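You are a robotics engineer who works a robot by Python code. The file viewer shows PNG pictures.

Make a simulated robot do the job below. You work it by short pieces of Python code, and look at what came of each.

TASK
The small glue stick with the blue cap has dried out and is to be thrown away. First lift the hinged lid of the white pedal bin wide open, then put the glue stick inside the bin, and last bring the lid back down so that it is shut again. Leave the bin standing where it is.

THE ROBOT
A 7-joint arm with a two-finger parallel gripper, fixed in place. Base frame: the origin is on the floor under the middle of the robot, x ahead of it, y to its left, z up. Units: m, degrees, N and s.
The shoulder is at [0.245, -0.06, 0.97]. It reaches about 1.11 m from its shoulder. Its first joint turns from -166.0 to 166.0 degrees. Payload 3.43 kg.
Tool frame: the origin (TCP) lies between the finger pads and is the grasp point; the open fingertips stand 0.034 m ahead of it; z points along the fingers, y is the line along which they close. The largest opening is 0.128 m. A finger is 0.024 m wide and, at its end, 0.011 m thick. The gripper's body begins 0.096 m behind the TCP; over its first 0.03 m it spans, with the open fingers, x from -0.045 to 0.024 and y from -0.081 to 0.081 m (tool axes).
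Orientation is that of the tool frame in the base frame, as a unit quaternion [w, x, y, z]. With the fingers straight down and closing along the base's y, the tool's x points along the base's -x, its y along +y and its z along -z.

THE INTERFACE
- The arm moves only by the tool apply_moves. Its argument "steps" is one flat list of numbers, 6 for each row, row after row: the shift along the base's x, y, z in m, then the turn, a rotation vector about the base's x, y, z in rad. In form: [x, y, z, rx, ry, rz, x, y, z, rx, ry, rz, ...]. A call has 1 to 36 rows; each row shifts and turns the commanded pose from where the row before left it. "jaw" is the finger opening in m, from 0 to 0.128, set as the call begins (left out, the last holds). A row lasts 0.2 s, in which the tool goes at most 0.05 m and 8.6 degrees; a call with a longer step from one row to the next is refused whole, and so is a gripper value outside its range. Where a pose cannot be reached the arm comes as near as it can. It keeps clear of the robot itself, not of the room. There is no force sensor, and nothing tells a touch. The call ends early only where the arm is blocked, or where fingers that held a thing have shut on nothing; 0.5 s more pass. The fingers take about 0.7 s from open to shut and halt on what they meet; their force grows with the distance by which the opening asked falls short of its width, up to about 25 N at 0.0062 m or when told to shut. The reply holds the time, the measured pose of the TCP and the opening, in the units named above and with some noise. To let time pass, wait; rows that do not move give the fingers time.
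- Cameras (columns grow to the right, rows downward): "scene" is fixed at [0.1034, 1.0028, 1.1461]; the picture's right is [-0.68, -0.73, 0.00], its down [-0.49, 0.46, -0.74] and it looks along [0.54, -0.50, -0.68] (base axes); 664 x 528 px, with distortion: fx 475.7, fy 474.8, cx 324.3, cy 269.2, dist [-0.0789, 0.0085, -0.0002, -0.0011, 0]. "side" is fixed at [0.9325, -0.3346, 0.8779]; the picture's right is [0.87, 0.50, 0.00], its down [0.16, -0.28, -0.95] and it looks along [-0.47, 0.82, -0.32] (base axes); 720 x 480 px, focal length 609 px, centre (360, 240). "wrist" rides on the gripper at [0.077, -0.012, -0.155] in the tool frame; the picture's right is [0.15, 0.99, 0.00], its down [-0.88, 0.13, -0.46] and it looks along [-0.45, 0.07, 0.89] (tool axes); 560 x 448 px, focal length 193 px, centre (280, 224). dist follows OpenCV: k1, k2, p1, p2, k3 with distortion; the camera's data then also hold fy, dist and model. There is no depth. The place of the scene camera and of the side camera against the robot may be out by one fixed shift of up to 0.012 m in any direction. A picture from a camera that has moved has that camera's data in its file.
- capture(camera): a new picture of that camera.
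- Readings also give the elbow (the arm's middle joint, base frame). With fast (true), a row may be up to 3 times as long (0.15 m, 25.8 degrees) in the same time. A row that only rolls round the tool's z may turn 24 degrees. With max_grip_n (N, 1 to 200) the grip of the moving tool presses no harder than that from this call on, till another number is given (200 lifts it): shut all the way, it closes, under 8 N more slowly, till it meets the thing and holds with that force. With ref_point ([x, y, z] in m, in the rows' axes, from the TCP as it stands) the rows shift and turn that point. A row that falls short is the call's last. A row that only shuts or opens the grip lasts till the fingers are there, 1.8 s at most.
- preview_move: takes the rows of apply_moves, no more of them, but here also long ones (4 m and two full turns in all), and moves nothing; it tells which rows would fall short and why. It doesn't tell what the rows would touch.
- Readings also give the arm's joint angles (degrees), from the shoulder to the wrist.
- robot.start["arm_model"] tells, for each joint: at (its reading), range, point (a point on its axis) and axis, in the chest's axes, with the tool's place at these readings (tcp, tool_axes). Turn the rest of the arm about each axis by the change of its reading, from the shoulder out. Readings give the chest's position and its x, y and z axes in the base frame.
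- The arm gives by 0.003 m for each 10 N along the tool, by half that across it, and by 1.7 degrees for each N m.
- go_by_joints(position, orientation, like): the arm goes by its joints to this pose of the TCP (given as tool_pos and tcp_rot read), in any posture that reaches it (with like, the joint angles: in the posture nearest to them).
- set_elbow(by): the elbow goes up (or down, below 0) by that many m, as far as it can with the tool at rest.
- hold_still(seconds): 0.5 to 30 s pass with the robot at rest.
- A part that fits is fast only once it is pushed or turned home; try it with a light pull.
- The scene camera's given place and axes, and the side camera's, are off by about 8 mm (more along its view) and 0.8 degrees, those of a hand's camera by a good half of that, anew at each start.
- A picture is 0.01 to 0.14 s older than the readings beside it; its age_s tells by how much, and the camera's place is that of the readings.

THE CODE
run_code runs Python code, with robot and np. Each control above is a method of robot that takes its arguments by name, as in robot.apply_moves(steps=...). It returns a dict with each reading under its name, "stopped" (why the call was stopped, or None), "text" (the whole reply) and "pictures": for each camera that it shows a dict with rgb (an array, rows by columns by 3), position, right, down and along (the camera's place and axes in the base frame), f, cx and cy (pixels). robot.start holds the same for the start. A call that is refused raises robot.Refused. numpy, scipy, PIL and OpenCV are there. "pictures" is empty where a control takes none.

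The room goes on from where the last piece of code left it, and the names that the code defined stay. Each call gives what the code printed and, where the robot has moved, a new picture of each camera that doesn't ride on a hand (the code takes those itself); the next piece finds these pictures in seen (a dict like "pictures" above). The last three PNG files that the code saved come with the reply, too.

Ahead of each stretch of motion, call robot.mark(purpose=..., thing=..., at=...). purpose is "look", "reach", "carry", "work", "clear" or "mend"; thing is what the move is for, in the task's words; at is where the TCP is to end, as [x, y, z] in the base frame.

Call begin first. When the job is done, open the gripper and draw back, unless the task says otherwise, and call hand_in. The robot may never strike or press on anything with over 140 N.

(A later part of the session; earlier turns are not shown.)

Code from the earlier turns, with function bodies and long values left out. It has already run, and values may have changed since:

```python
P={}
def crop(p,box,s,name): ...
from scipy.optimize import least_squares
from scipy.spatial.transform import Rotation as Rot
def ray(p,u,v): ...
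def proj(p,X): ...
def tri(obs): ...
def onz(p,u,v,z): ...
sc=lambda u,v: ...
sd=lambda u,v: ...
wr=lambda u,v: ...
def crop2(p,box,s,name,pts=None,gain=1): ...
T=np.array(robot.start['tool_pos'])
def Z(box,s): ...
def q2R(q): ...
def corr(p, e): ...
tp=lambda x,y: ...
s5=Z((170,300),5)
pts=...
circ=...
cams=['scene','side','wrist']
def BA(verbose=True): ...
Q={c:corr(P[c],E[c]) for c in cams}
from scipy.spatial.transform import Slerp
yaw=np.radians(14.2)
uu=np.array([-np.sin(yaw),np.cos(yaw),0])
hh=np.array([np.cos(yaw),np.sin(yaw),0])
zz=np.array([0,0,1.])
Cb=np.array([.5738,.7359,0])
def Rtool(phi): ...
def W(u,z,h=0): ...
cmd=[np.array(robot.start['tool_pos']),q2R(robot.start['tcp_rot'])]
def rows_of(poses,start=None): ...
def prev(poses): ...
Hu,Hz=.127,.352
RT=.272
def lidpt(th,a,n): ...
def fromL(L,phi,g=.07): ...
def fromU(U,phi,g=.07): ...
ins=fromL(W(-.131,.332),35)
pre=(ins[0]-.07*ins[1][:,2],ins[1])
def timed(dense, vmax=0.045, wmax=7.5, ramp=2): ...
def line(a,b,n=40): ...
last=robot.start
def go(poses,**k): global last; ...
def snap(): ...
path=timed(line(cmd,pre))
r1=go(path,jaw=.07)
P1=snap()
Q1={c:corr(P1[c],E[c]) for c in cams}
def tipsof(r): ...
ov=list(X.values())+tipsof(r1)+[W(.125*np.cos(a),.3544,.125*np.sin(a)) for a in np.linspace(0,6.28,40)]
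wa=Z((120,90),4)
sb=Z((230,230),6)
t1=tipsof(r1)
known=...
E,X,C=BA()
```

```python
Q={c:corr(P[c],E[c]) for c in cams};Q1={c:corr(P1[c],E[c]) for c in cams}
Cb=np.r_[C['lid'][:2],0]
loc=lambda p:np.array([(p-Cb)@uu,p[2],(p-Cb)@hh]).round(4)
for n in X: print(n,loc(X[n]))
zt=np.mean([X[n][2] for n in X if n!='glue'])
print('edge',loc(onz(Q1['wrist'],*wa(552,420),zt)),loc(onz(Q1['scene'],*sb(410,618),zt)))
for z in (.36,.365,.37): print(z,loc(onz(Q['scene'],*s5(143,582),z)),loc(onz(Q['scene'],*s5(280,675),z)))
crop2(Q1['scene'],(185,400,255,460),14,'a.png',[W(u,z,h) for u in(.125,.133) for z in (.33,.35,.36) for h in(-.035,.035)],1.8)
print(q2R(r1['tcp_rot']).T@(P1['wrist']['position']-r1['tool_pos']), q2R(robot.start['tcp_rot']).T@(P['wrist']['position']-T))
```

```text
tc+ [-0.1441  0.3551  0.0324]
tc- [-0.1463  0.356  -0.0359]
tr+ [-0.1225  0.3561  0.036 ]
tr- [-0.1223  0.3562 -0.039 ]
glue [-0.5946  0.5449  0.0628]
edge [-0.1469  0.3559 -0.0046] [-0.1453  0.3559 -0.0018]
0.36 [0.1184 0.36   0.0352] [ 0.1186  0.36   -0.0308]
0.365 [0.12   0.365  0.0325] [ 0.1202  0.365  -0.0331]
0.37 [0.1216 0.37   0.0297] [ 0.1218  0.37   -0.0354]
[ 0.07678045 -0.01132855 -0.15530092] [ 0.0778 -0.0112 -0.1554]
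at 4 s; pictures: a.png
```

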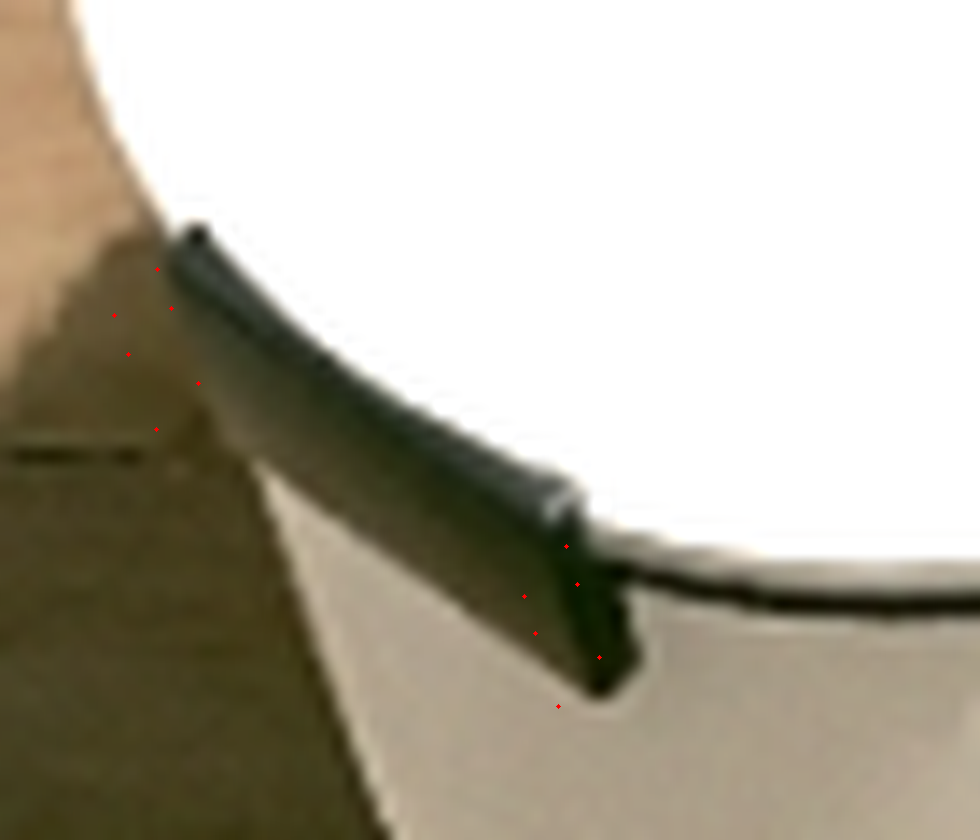

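```python
from scipy.interpolate import PchipInterpolator as PI
Hu,Hz=.126,.361
K=np.array([[-1.7,35,.258,-.020],[0,35,.258,-.020],[8,35,.256,-.019],[30,35,.240,-.013],[45,40,.230,-.011],[60,45,.220,-.011],[75,48,.208,-.011],[90,48,.198,-.011],[100,44,.195,-.011]])
KI=PI(K[:,0],K[:,1:])
def arcpose(th):
    phi,a,n=KI(th); return fromL(lidpt(th,a,n),phi)
ins=arcpose(-1.7); print(loc(lidpt(-1.7,.258,-.02)))
path=timed(line(cmd,ins),vmax=.022,ramp=2)+timed([arcpose(t) for t in np.linspace(-1.7,65,100)],vmax=.026,ramp=4)
print(len(path),prev(path))
print(prev([arcpose(t) for t in(0,40,80,90,95,100)]))
robot.mark(purpose='work',thing='lid of the white pedal bin',at=path[-1][0].round(4).tolist())
r2=go(path)
P2=snap(); Q2={c:corr(P2[c],E[c]) for c in cams}
def lidov(th): return [lidpt(th,Hu+.125*np.cos(a),.3555-Hz)+hh*.125*np.sin(a) for a in np.linspace(0,6.28,40)]+[lidpt(th,Hu+.146,.3555-Hz)+hh*h for h in(-.035,0,.033)]
ov=lidov(65)+tipsof(r2)
crop2(Q2['wrist'],(0,0,560,448),2.2,'a.png',ov,1.2)
crop2(Q2['scene'],(140,180,360,470),4,'b.png',ov,1.1)
crop2(Q2['side'],(370,100,600,380),4,'c.png',ov,1.2)
```

```text
[-0.1313  0.3334 -0.    ]
22 every row is in reach
every row is in reach
time: 8.8
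tool_pos: [0.5684, 0.761, 0.5994]
tcp_rot: [-0.047, -0.116, 0.922, 0.368]
finger_gap: 0.0704
joint angles: [-45.7, 76.7, 29.3, 66.3, -7.0, 12.7, 34.8]
elbow: [0.5472, 0.2773, 1.043]
joints allow a turn about the tool's z of: [210.0, -330.0]
chest position: [0.2587, 0.0002, 0.9669]
chest axes: [[0.9999, 0.0001, -0.0138], [-0.0001, 1.0, -0.0001], [0.0138, 0.0001, 0.9999]]
stopped None err [-0.0004 -0.0011 -0.0015] 0.23
at 9 s; pictures: scene, side, a.png, b.png, c.png
```

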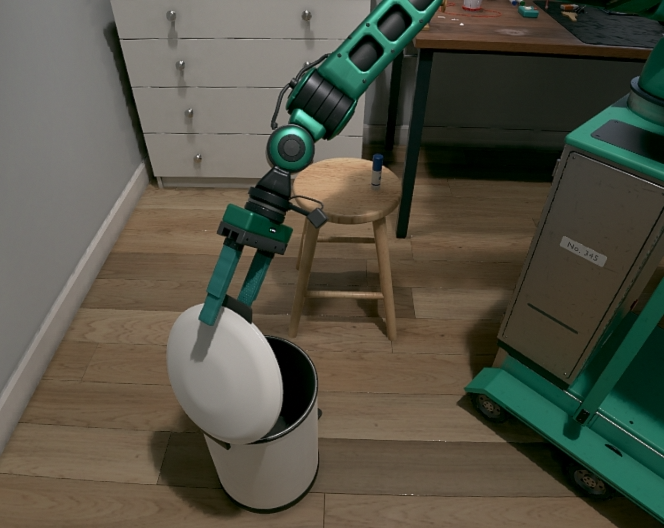

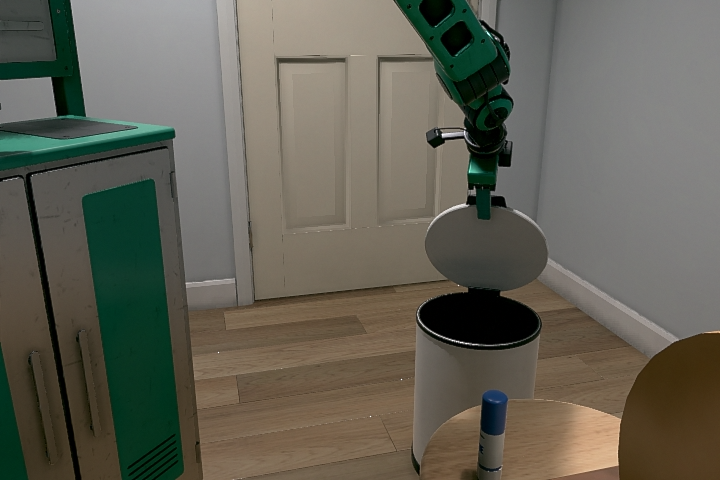

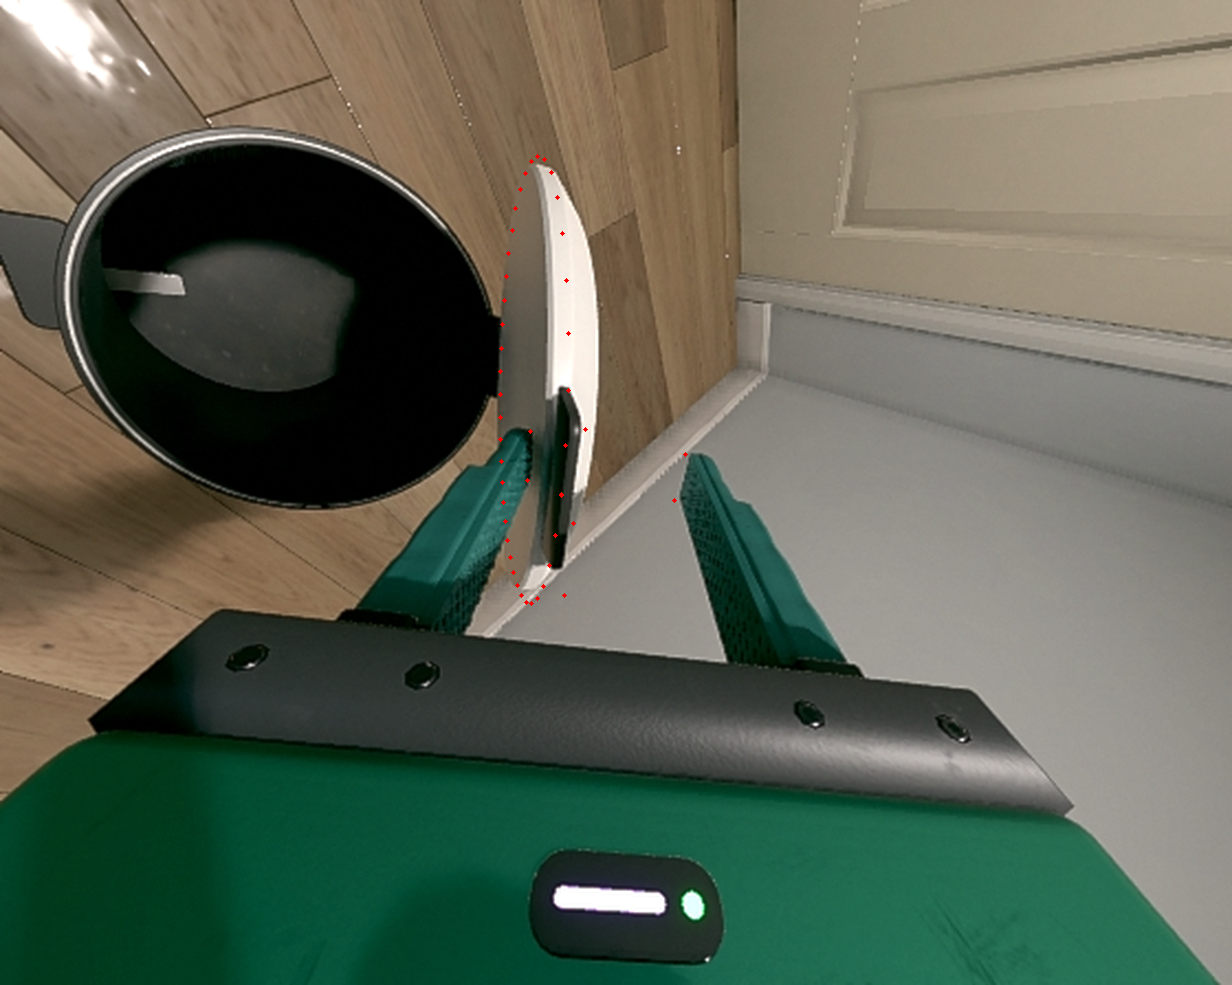

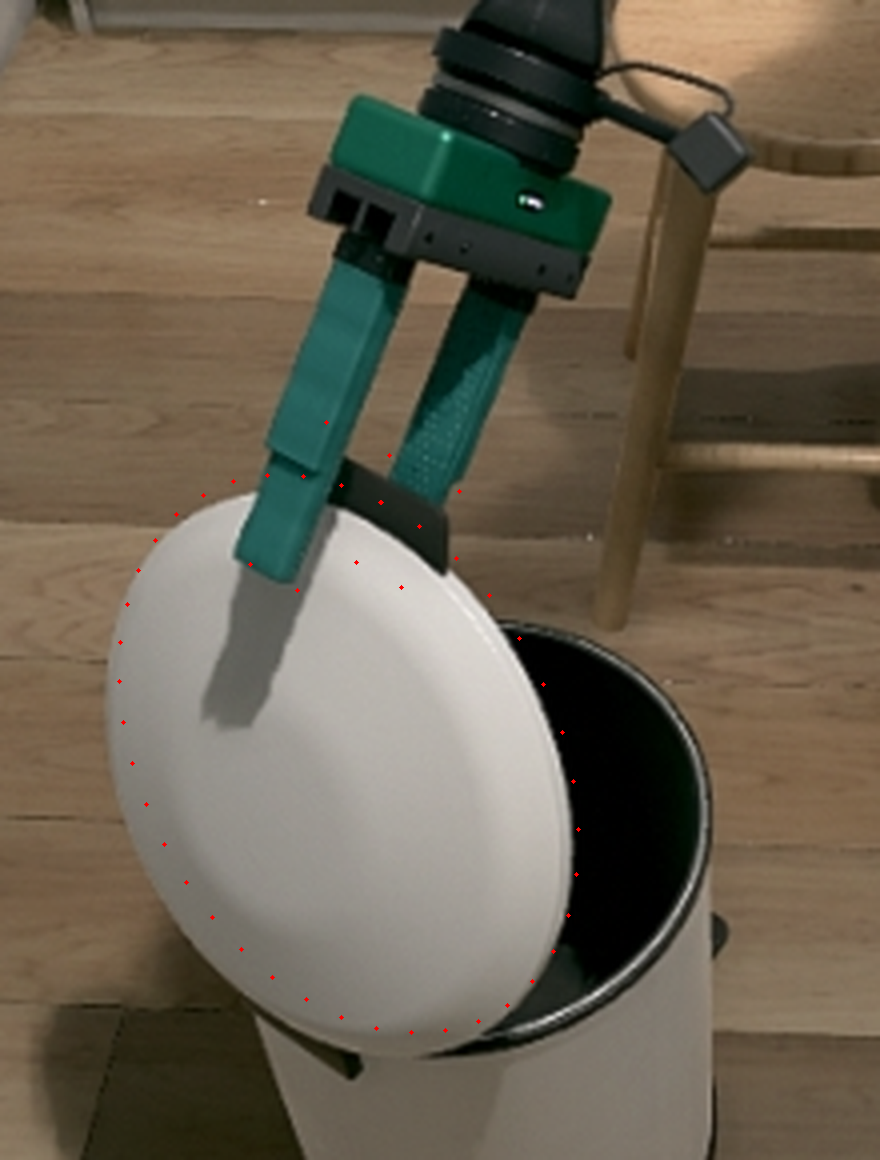

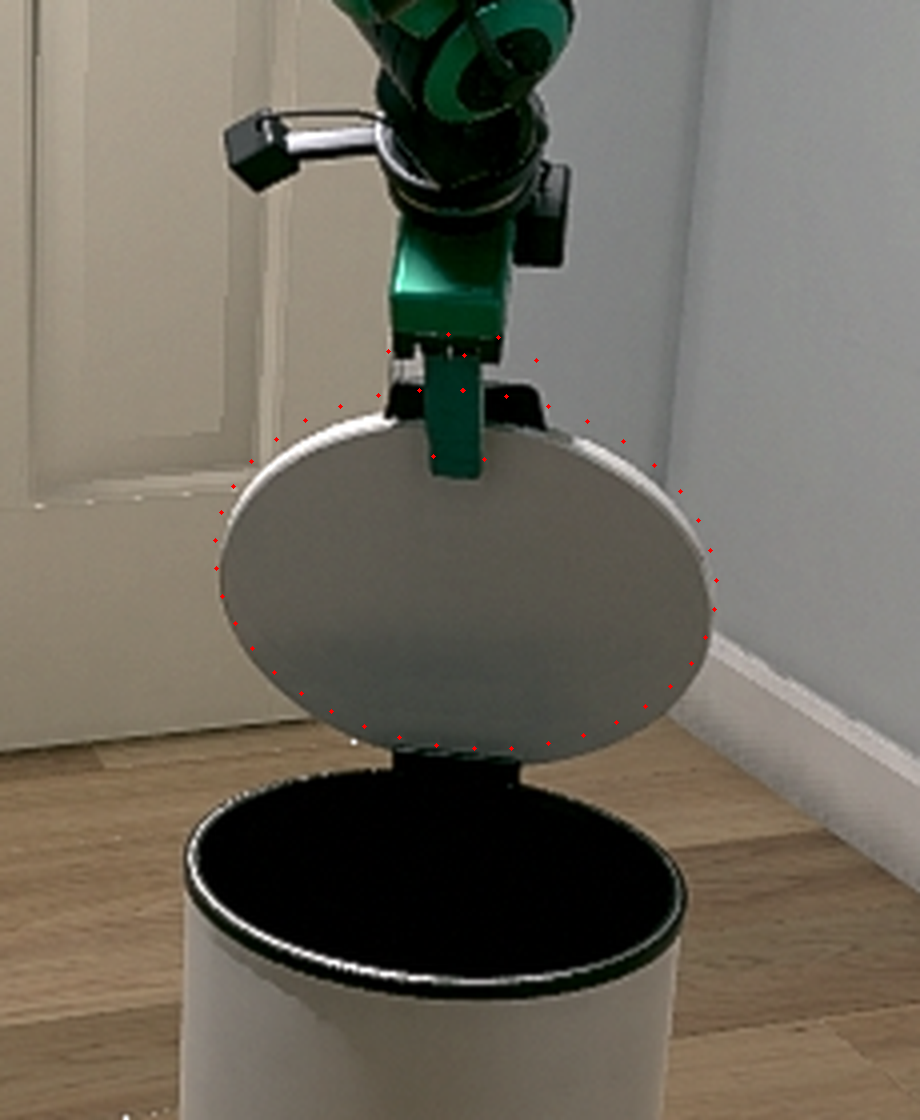

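```python
wa2=Z((0,0),2.2); sb2=Z((140,180),4); dc2=Z((370,100),4)
o={'tc+':[(Q2['side'],*dc2(536,383)),(Q2['wrist'],*wa2(562,571))],
'tc-':[(Q2['side'],*dc2(392,380)),(Q2['scene'],*sb2(450,511)),(Q2['wrist'],*wa2(582,420))],
'tr-':[(Q2['side'],*dc2(385,413)),(Q2['scene'],*sb2(446,574)),(Q2['wrist'],*wa2(568,387))]}
Y={}
for n in o:
    Y[n],e=tri(o[n]); print(n,loc(Y[n]),e)
def lid3(pl,th,hu,hz):
    # pl: closed local (u,z,h)
    pl=np.atleast_2d(pl); a=hu-pl[:,0]; n=pl[:,1]-hz; t=np.radians(th)
    return Cb+np.outer(hu-a*np.cos(t)+n*np.sin(t),uu)+np.outer(hz+a*np.sin(t)+n*np.cos(t),zz)+np.outer(pl[:,2],hh)
ang=np.linspace(0,2*np.pi,721)
ring=lambda z,R=.125:np.stack([R*np.cos(ang),z+0*ang,R*np.sin(ang)],1)
def cd(p,Wp,uvs):
    U=proj(p,Wp); out=[]
    for uv in uvs:
        i=np.argmin(((U[:-1]-uv)**2).sum(1)); t=U[i+1]-U[i]; t/=np.linalg.norm(t); d=uv-U[i]; out.append(t[0]*d[1]-t[1]*d[0])
    return out
def res(x):
    th,hu,hz,zb_=x; r=[]
    for n in o:
        for p,u,v in o[n]: r+=list((proj(p,lid3(loc(X[n]),th,hu,hz))[0]-(u,v))/(2 if p is Q2['wrist'] else 1))
    r+=cd(Q2['side'],lid3(ring(zb_),th,hu,hz),[dc2(*a) for a in[(219,580),(240,650),(300,712),(370,745),(600,752),(670,708),(711,620),(270,478),(340,435),(600,462),(660,505)]])
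    r+=cd(Q2['scene'],lid3(ring(zb_),th,hu,hz),[sb2(*a) for a in[(500,622),(548,720),(573,850),(555,960)]])
    r+=cd(Q2['scene'],lid3(ring(.3555),th,hu,hz),[sb2(*a) for a in[(200,506),(400,1057),(160,540)]])
    r+=cd(Q2['wrist'],lid3(ring(zb_),th,hu,hz),[wa2(*a) for a in[(548,300),(545,210),(508,250),(499,400),(516,200)]])
    return r
s=least_squares(res,[65,.126,.36,.348],x_scale=[1,.005,.005,.005]); print(s.x,np.std(s.fun))
th2,hu,hz,zb_=s.x
rim=least_squares(lambda x:cd(Q2['side'],np.array([W(*q) for q in ring(x[0],x[1])]),[dc2(*a) for a in [(200,860),(250,922),(350,965),(480,977),(600,958),(672,900),(600,815),(280,796)]])+cd(Q2['wrist'],np.array([W(*q) for q in ring(x[0],x[1])]),[wa2(*a) for a in [(80,280),(130,175),(250,140),(140,430),(300,500),(420,210)]]),[.346,.115]); print('rim',rim.x,np.std(rim.fun))
```

```text
tc+ [0.015  0.592  0.0336] [0.0003, 0.0003]
tc- [ 0.011   0.5934 -0.033 ] [0.0033, 0.0023, 0.003]
tr- [ 0.0227  0.5719 -0.0376] [0.0017, 0.0013, 0.0018]
[63.70237907  0.12508488  0.3479933   0.34920147] 1.1258672912564123
rim [0.34409751 0.11533292] 1.2375853336011065
at 9 s; pictures: none, as the robot has not moved
```

```python
Hu,Hz=.125,.348
def lidco(p,th):
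    u,z,h=loc(p); t=np.radians(th); du,dz=u-Hu,z-Hz
    return np.array([-du*np.cos(t)+dz*np.sin(t),du*np.sin(t)+dz*np.cos(t),h]).round(4)
Lc=cmd[0]+cmd[1]@np.array([0,-.035,.034]); a0,n0,_=lidco(Lc,64); phi0=np.degrees(np.arcsin(-cmd[1][2,2])); print(a0,n0,phi0)
K=np.array([[64,phi0,a0,n0],[75,48,.212,0],[88,48,.198,0],[94,47,.194,0],[100,44,.192,0]]); KI=PI(K[:,0],K[:,1:])
path=timed([arcpose(t) for t in np.linspace(64,88,60)],vmax=.02,ramp=3)
print(len(path),prev(path))
robot.mark(purpose='work',thing='lid of the white pedal bin',at=path[-1][0].round(4).tolist())
r3=go(path)
P3=snap(); Q3={c:corr(P3[c],E[c]) for c in cams}
def lidov(th): return list(lid3(ring(.349)[::18],th,Hu,Hz))+list(lid3([loc(X[n]) for n in X if n!='glue'],th,Hu,Hz))+[W(*q) for q in ring(0,.1256)[::24]]
def show(Qx,r,th):
    ov=lidov(th)+tipsof(r)
    crop2(Qx['wrist'],(0,0,560,448),2.2,'a.png',ov,1.2)
    crop2(Qx['scene'],(100,230,340,528),4,'b.png',ov,1.1)
    crop2(Qx['side'],(370,100,600,380),4,'c.png',ov,1.2)
show(Q3,r3,88)
```

```text
0.2275 -0.0006 46.33333333333335
8 every row is in reach
time: 10.8
tool_pos: [0.5446, 0.8515, 0.5946]
tcp_rot: [-0.046, -0.116, 0.925, 0.358]
finger_gap: 0.0706
joint angles: [-56.6, 86.8, 30.2, 38.9, -2.5, 26.5, 37.7]
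elbow: [0.4796, 0.3312, 0.9589]
joints allow a turn about the tool's z of: [190.0, -260.0]
chest position: [0.2587, 0.0002, 0.9669]
chest axes: [[0.9999, 0.0001, -0.0137], [-0.0001, 1.0, -0.0001], [0.0137, 0.0001, 0.9999]]
stopped None err [-0.0009 -0.0025  0.    ] 0.38
at 11 s; pictures: scene, side, a.png, b.png, c.png
```

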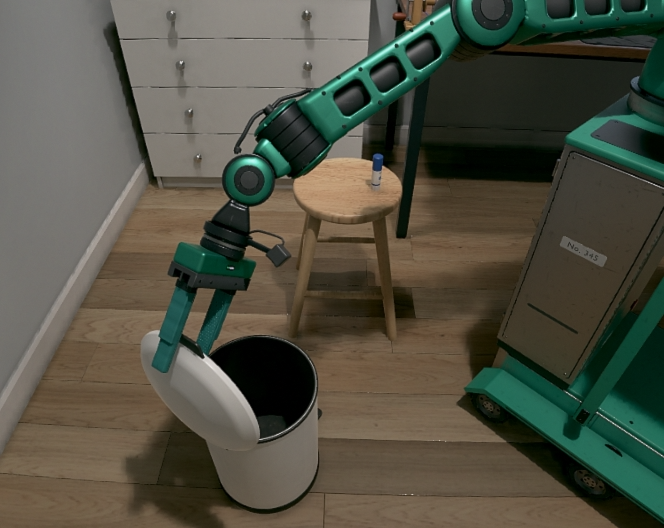

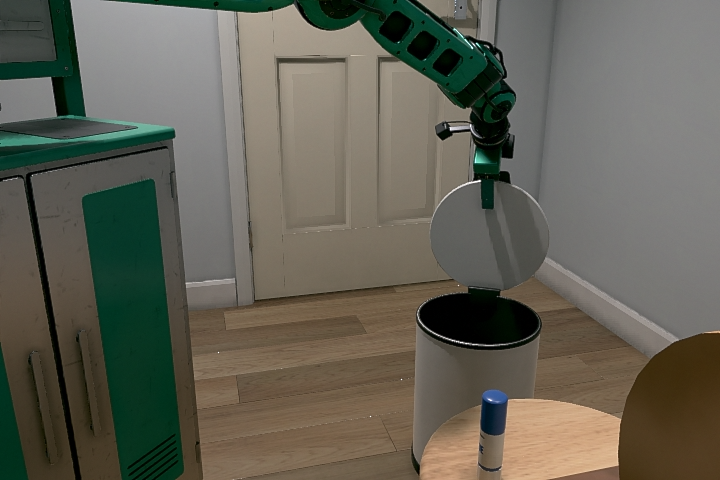

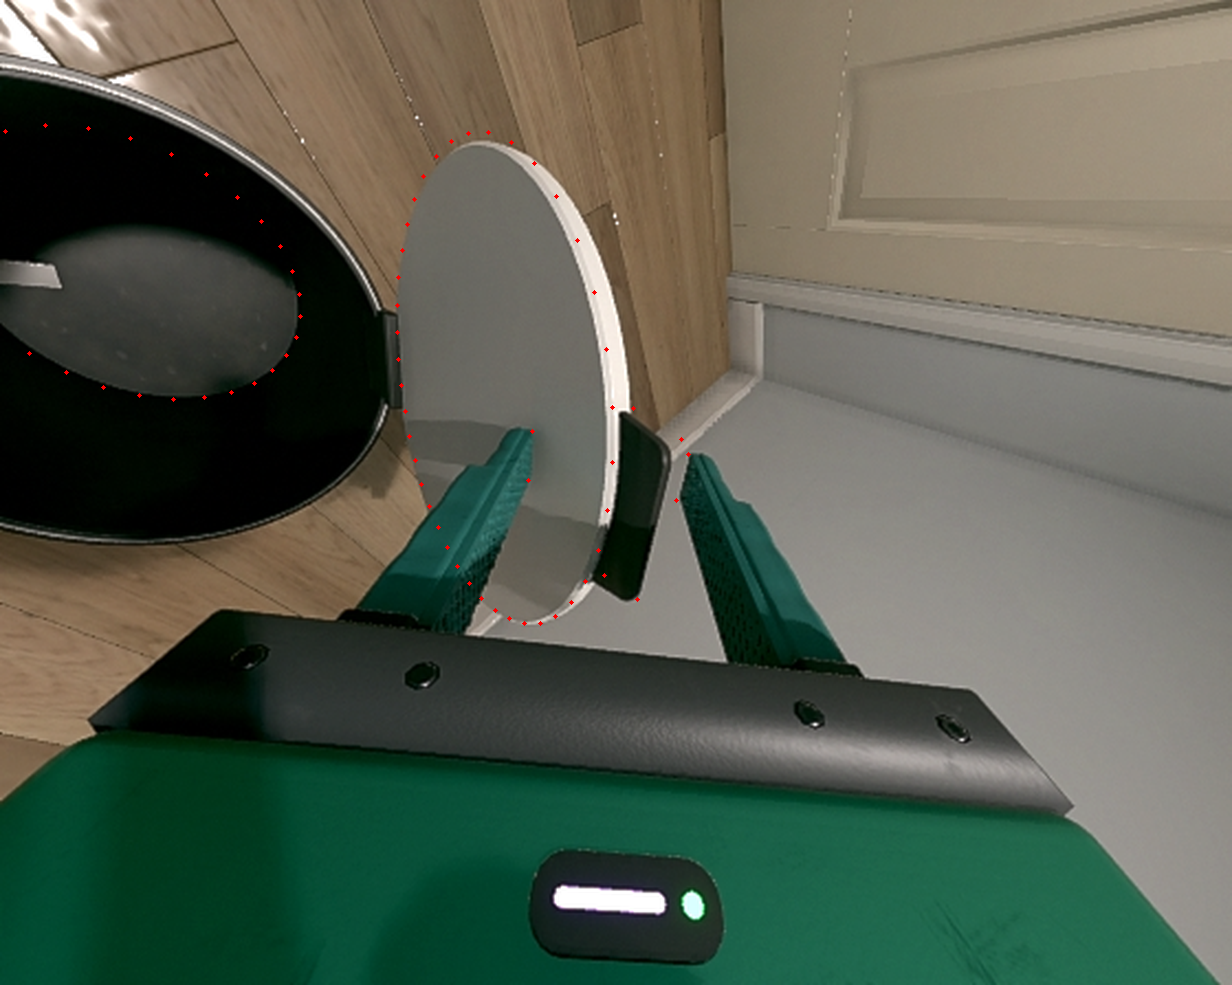

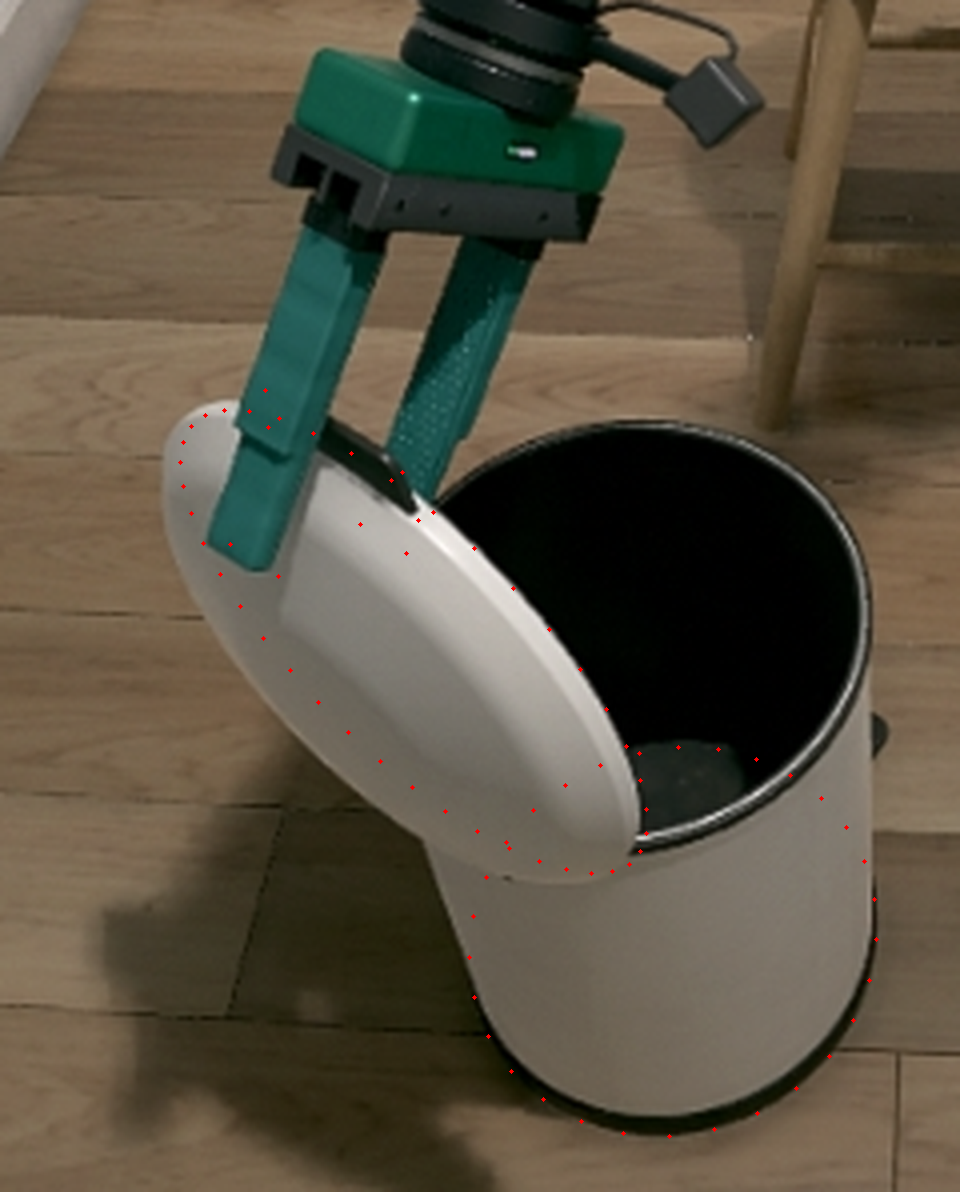

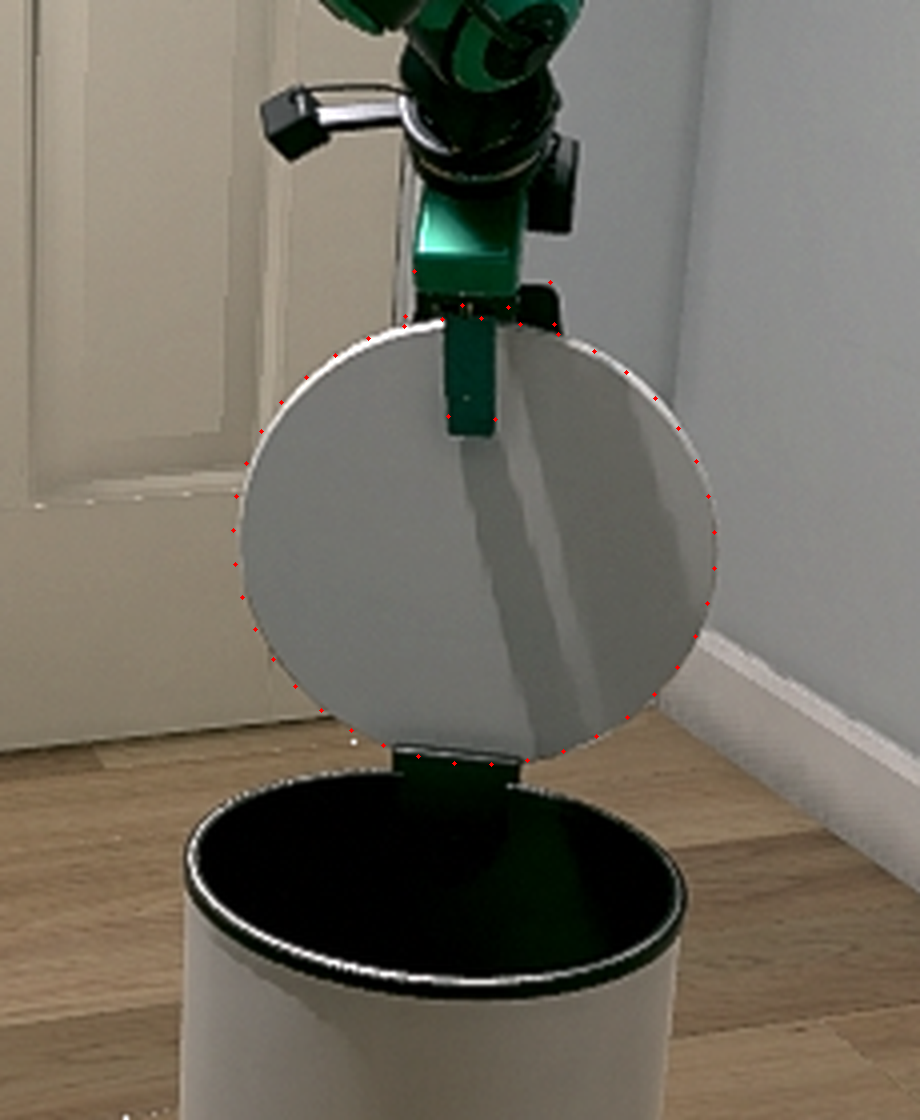

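```python
path=timed([arcpose(t) for t in np.linspace(88,93,30)],vmax=.01,ramp=1)
print(len(path),prev(path))
robot.mark(purpose='work',thing='lid of the white pedal bin',at=path[-1][0].round(4).tolist())
r4=go(path)
P4=snap(); Q4={c:corr(P4[c],E[c]) for c in cams}
show(Q4,r4,92.5); print([lidco(t,92.5) for t in tipsof(r4)])
```

```text
3 every row is in reach
time: 11.7
tool_pos: [0.5393, 0.8683, 0.5924]
tcp_rot: [-0.046, -0.117, 0.925, 0.358]
finger_gap: 0.0706
joint angles: [-59.5, 90.4, 30.4, 30.1, -2.0, 30.8, 38.0]
elbow: [0.4533, 0.3432, 0.9317]
joints allow a turn about the tool's z of: [170.0, -240.0]
chest position: [0.2587, 0.0002, 0.9669]
chest axes: [[0.9999, 0.0001, -0.0137], [-0.0001, 1.0, -0.0001], [0.0137, 0.0001, 0.9999]]
stopped None err [-0.0022 -0.0017  0.0014] 0.5
[array([1.957e-01, 1.000e-04, 9.400e-03]), array([0.2454, 0.0501, 0.0092]), array([ 0.1957, -0.    , -0.0146]), array([ 0.2454,  0.05  , -0.0148])]
at 12 s; pictures: scene, side, a.png, b.png, c.png
```

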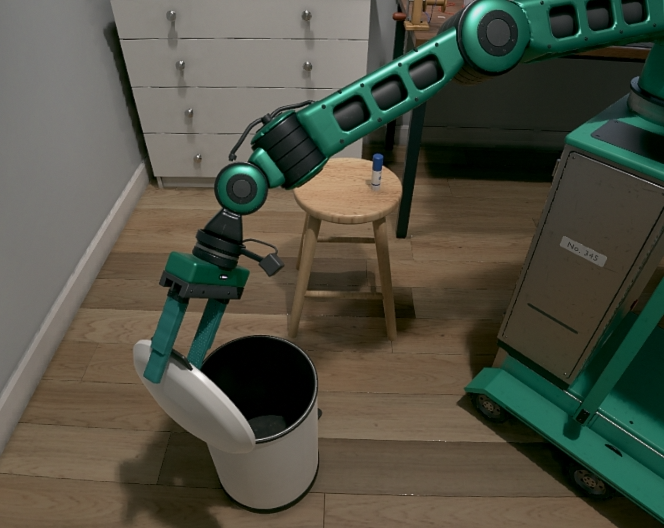

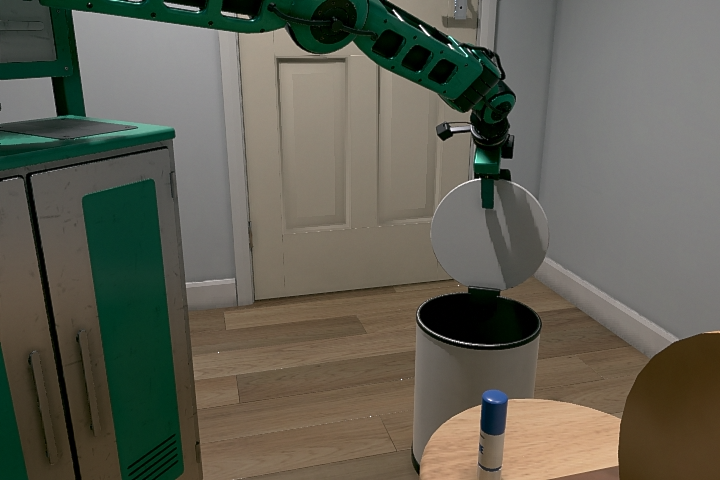

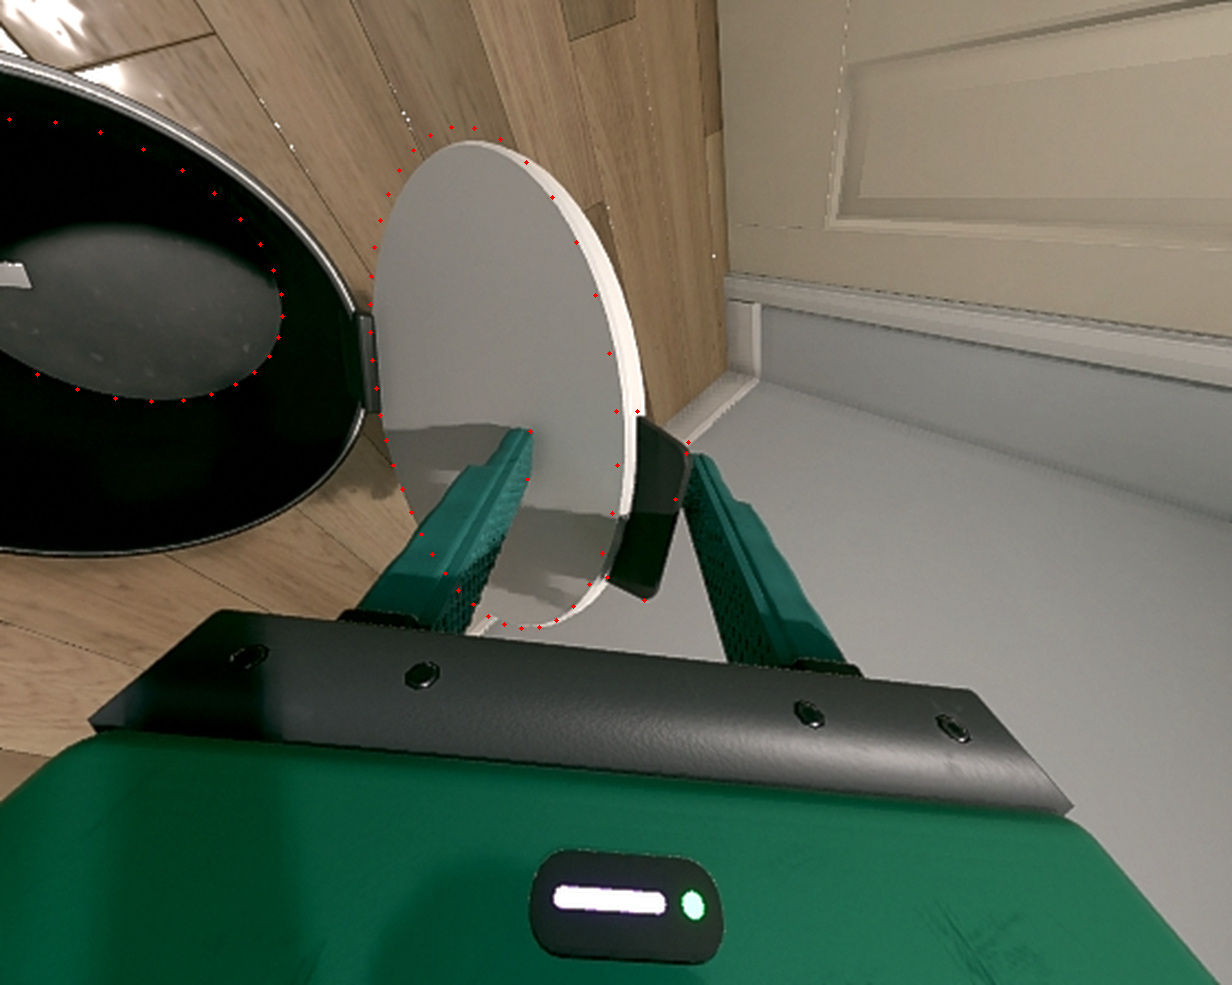

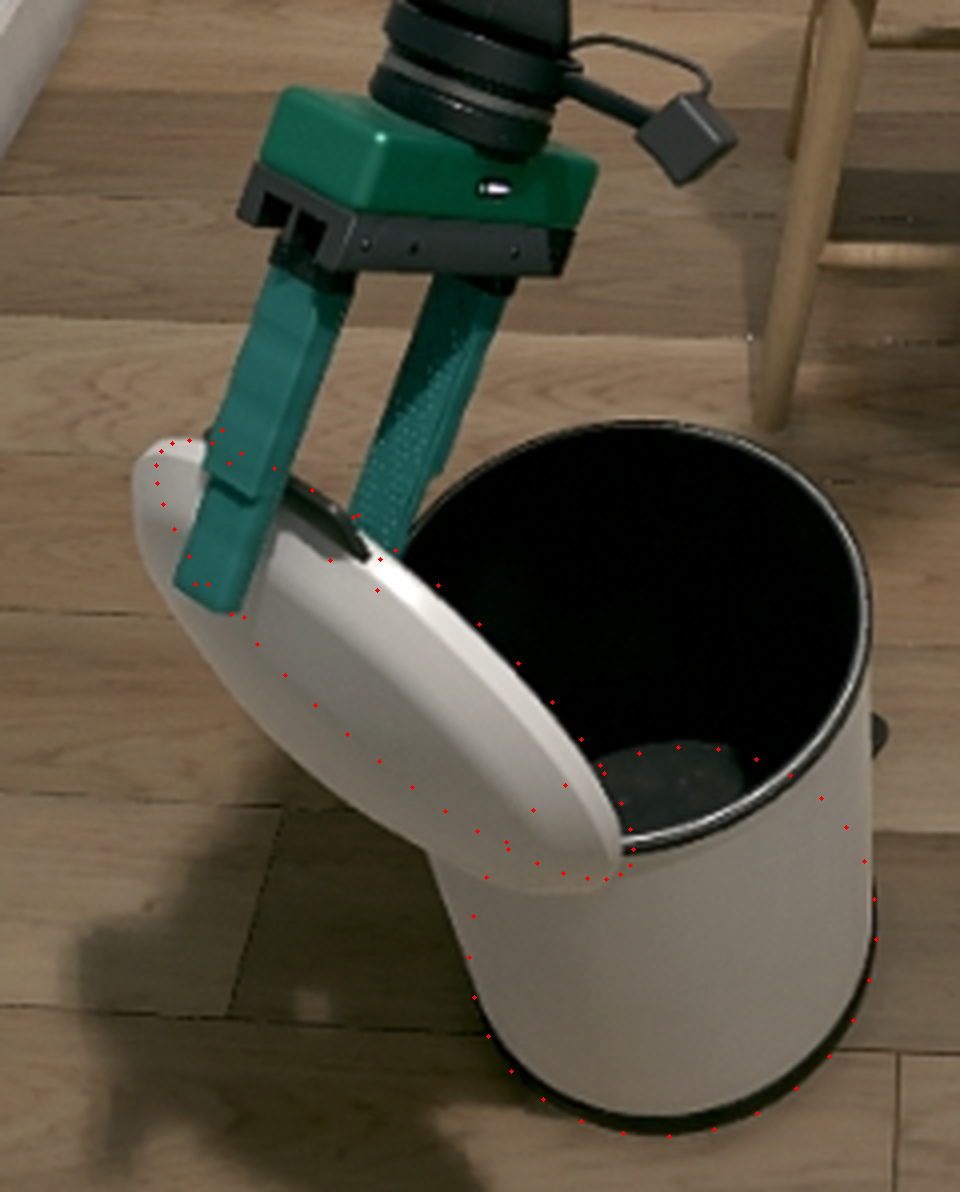

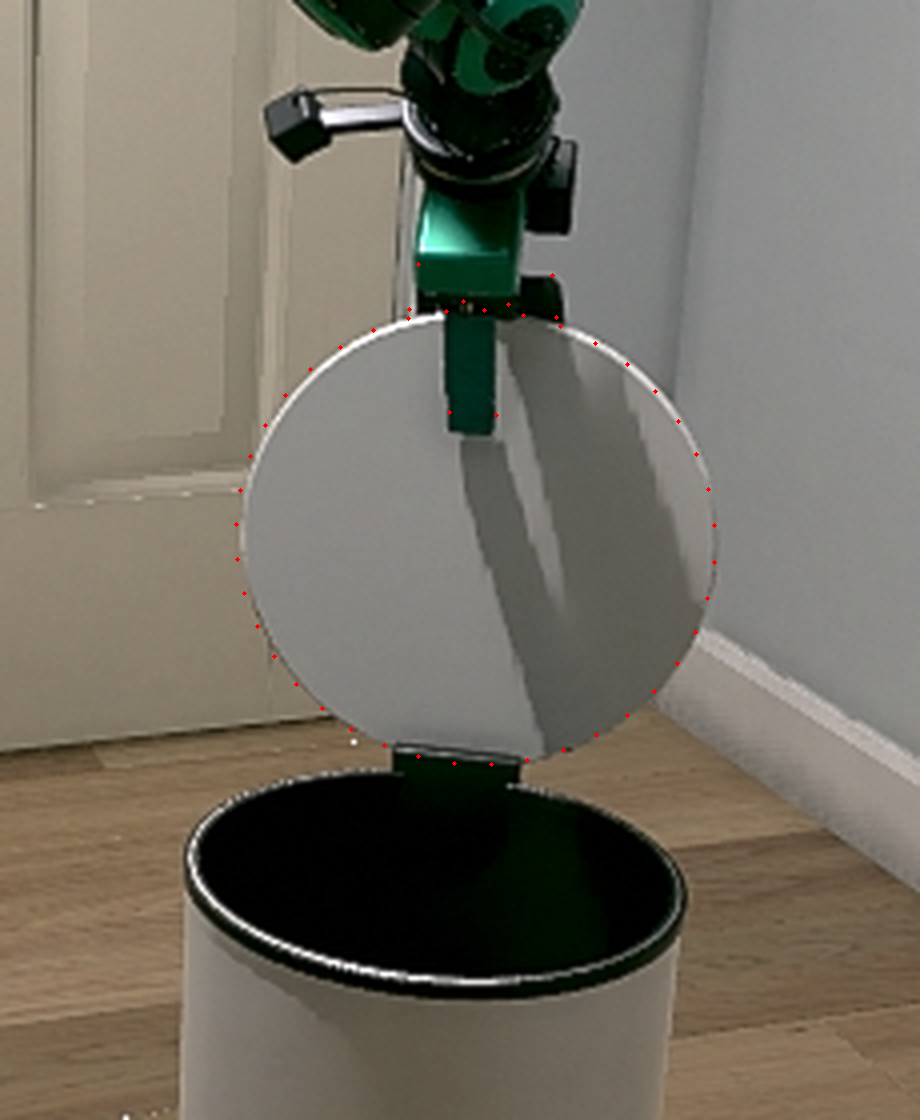

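```python
robot.mark(purpose='clear',thing='lid of the white pedal bin',at=cmd[0].round(4).tolist())
r5=go([tuple(cmd)],jaw=.12)
P5=snap(); Q5={c:corr(P5[c],E[c]) for c in cams}
show(Q5,r5,100); print([lidco(t,100) for t in tipsof(r5)])
```

```text
time: 13.1
tool_pos: [0.5392, 0.868, 0.5923]
tcp_rot: [-0.048, -0.117, 0.924, 0.361]
finger_gap: 0.1196
joint angles: [-59.1, 90.3, 30.7, 30.8, -2.3, 30.2, 38.0]
elbow: [0.4601, 0.3426, 0.9305]
joints allow a turn about the tool's z of: [170.0, -240.0]
chest position: [0.2587, 0.0002, 0.9669]
chest axes: [[0.9999, 0.0001, -0.0137], [-0.0001, 1.0, -0.0001], [0.0137, 0.0001, 0.9999]]
stopped None err [-0.0023 -0.002   0.0013] 0.41
[array([ 0.1744, -0.0403,  0.0091]), array([0.2695, 0.0322, 0.009 ]), array([ 0.1744, -0.0404, -0.0149]), array([ 0.2696,  0.0321, -0.015 ])]
at 13 s; pictures: scene, side, a.png, b.png, c.png
```

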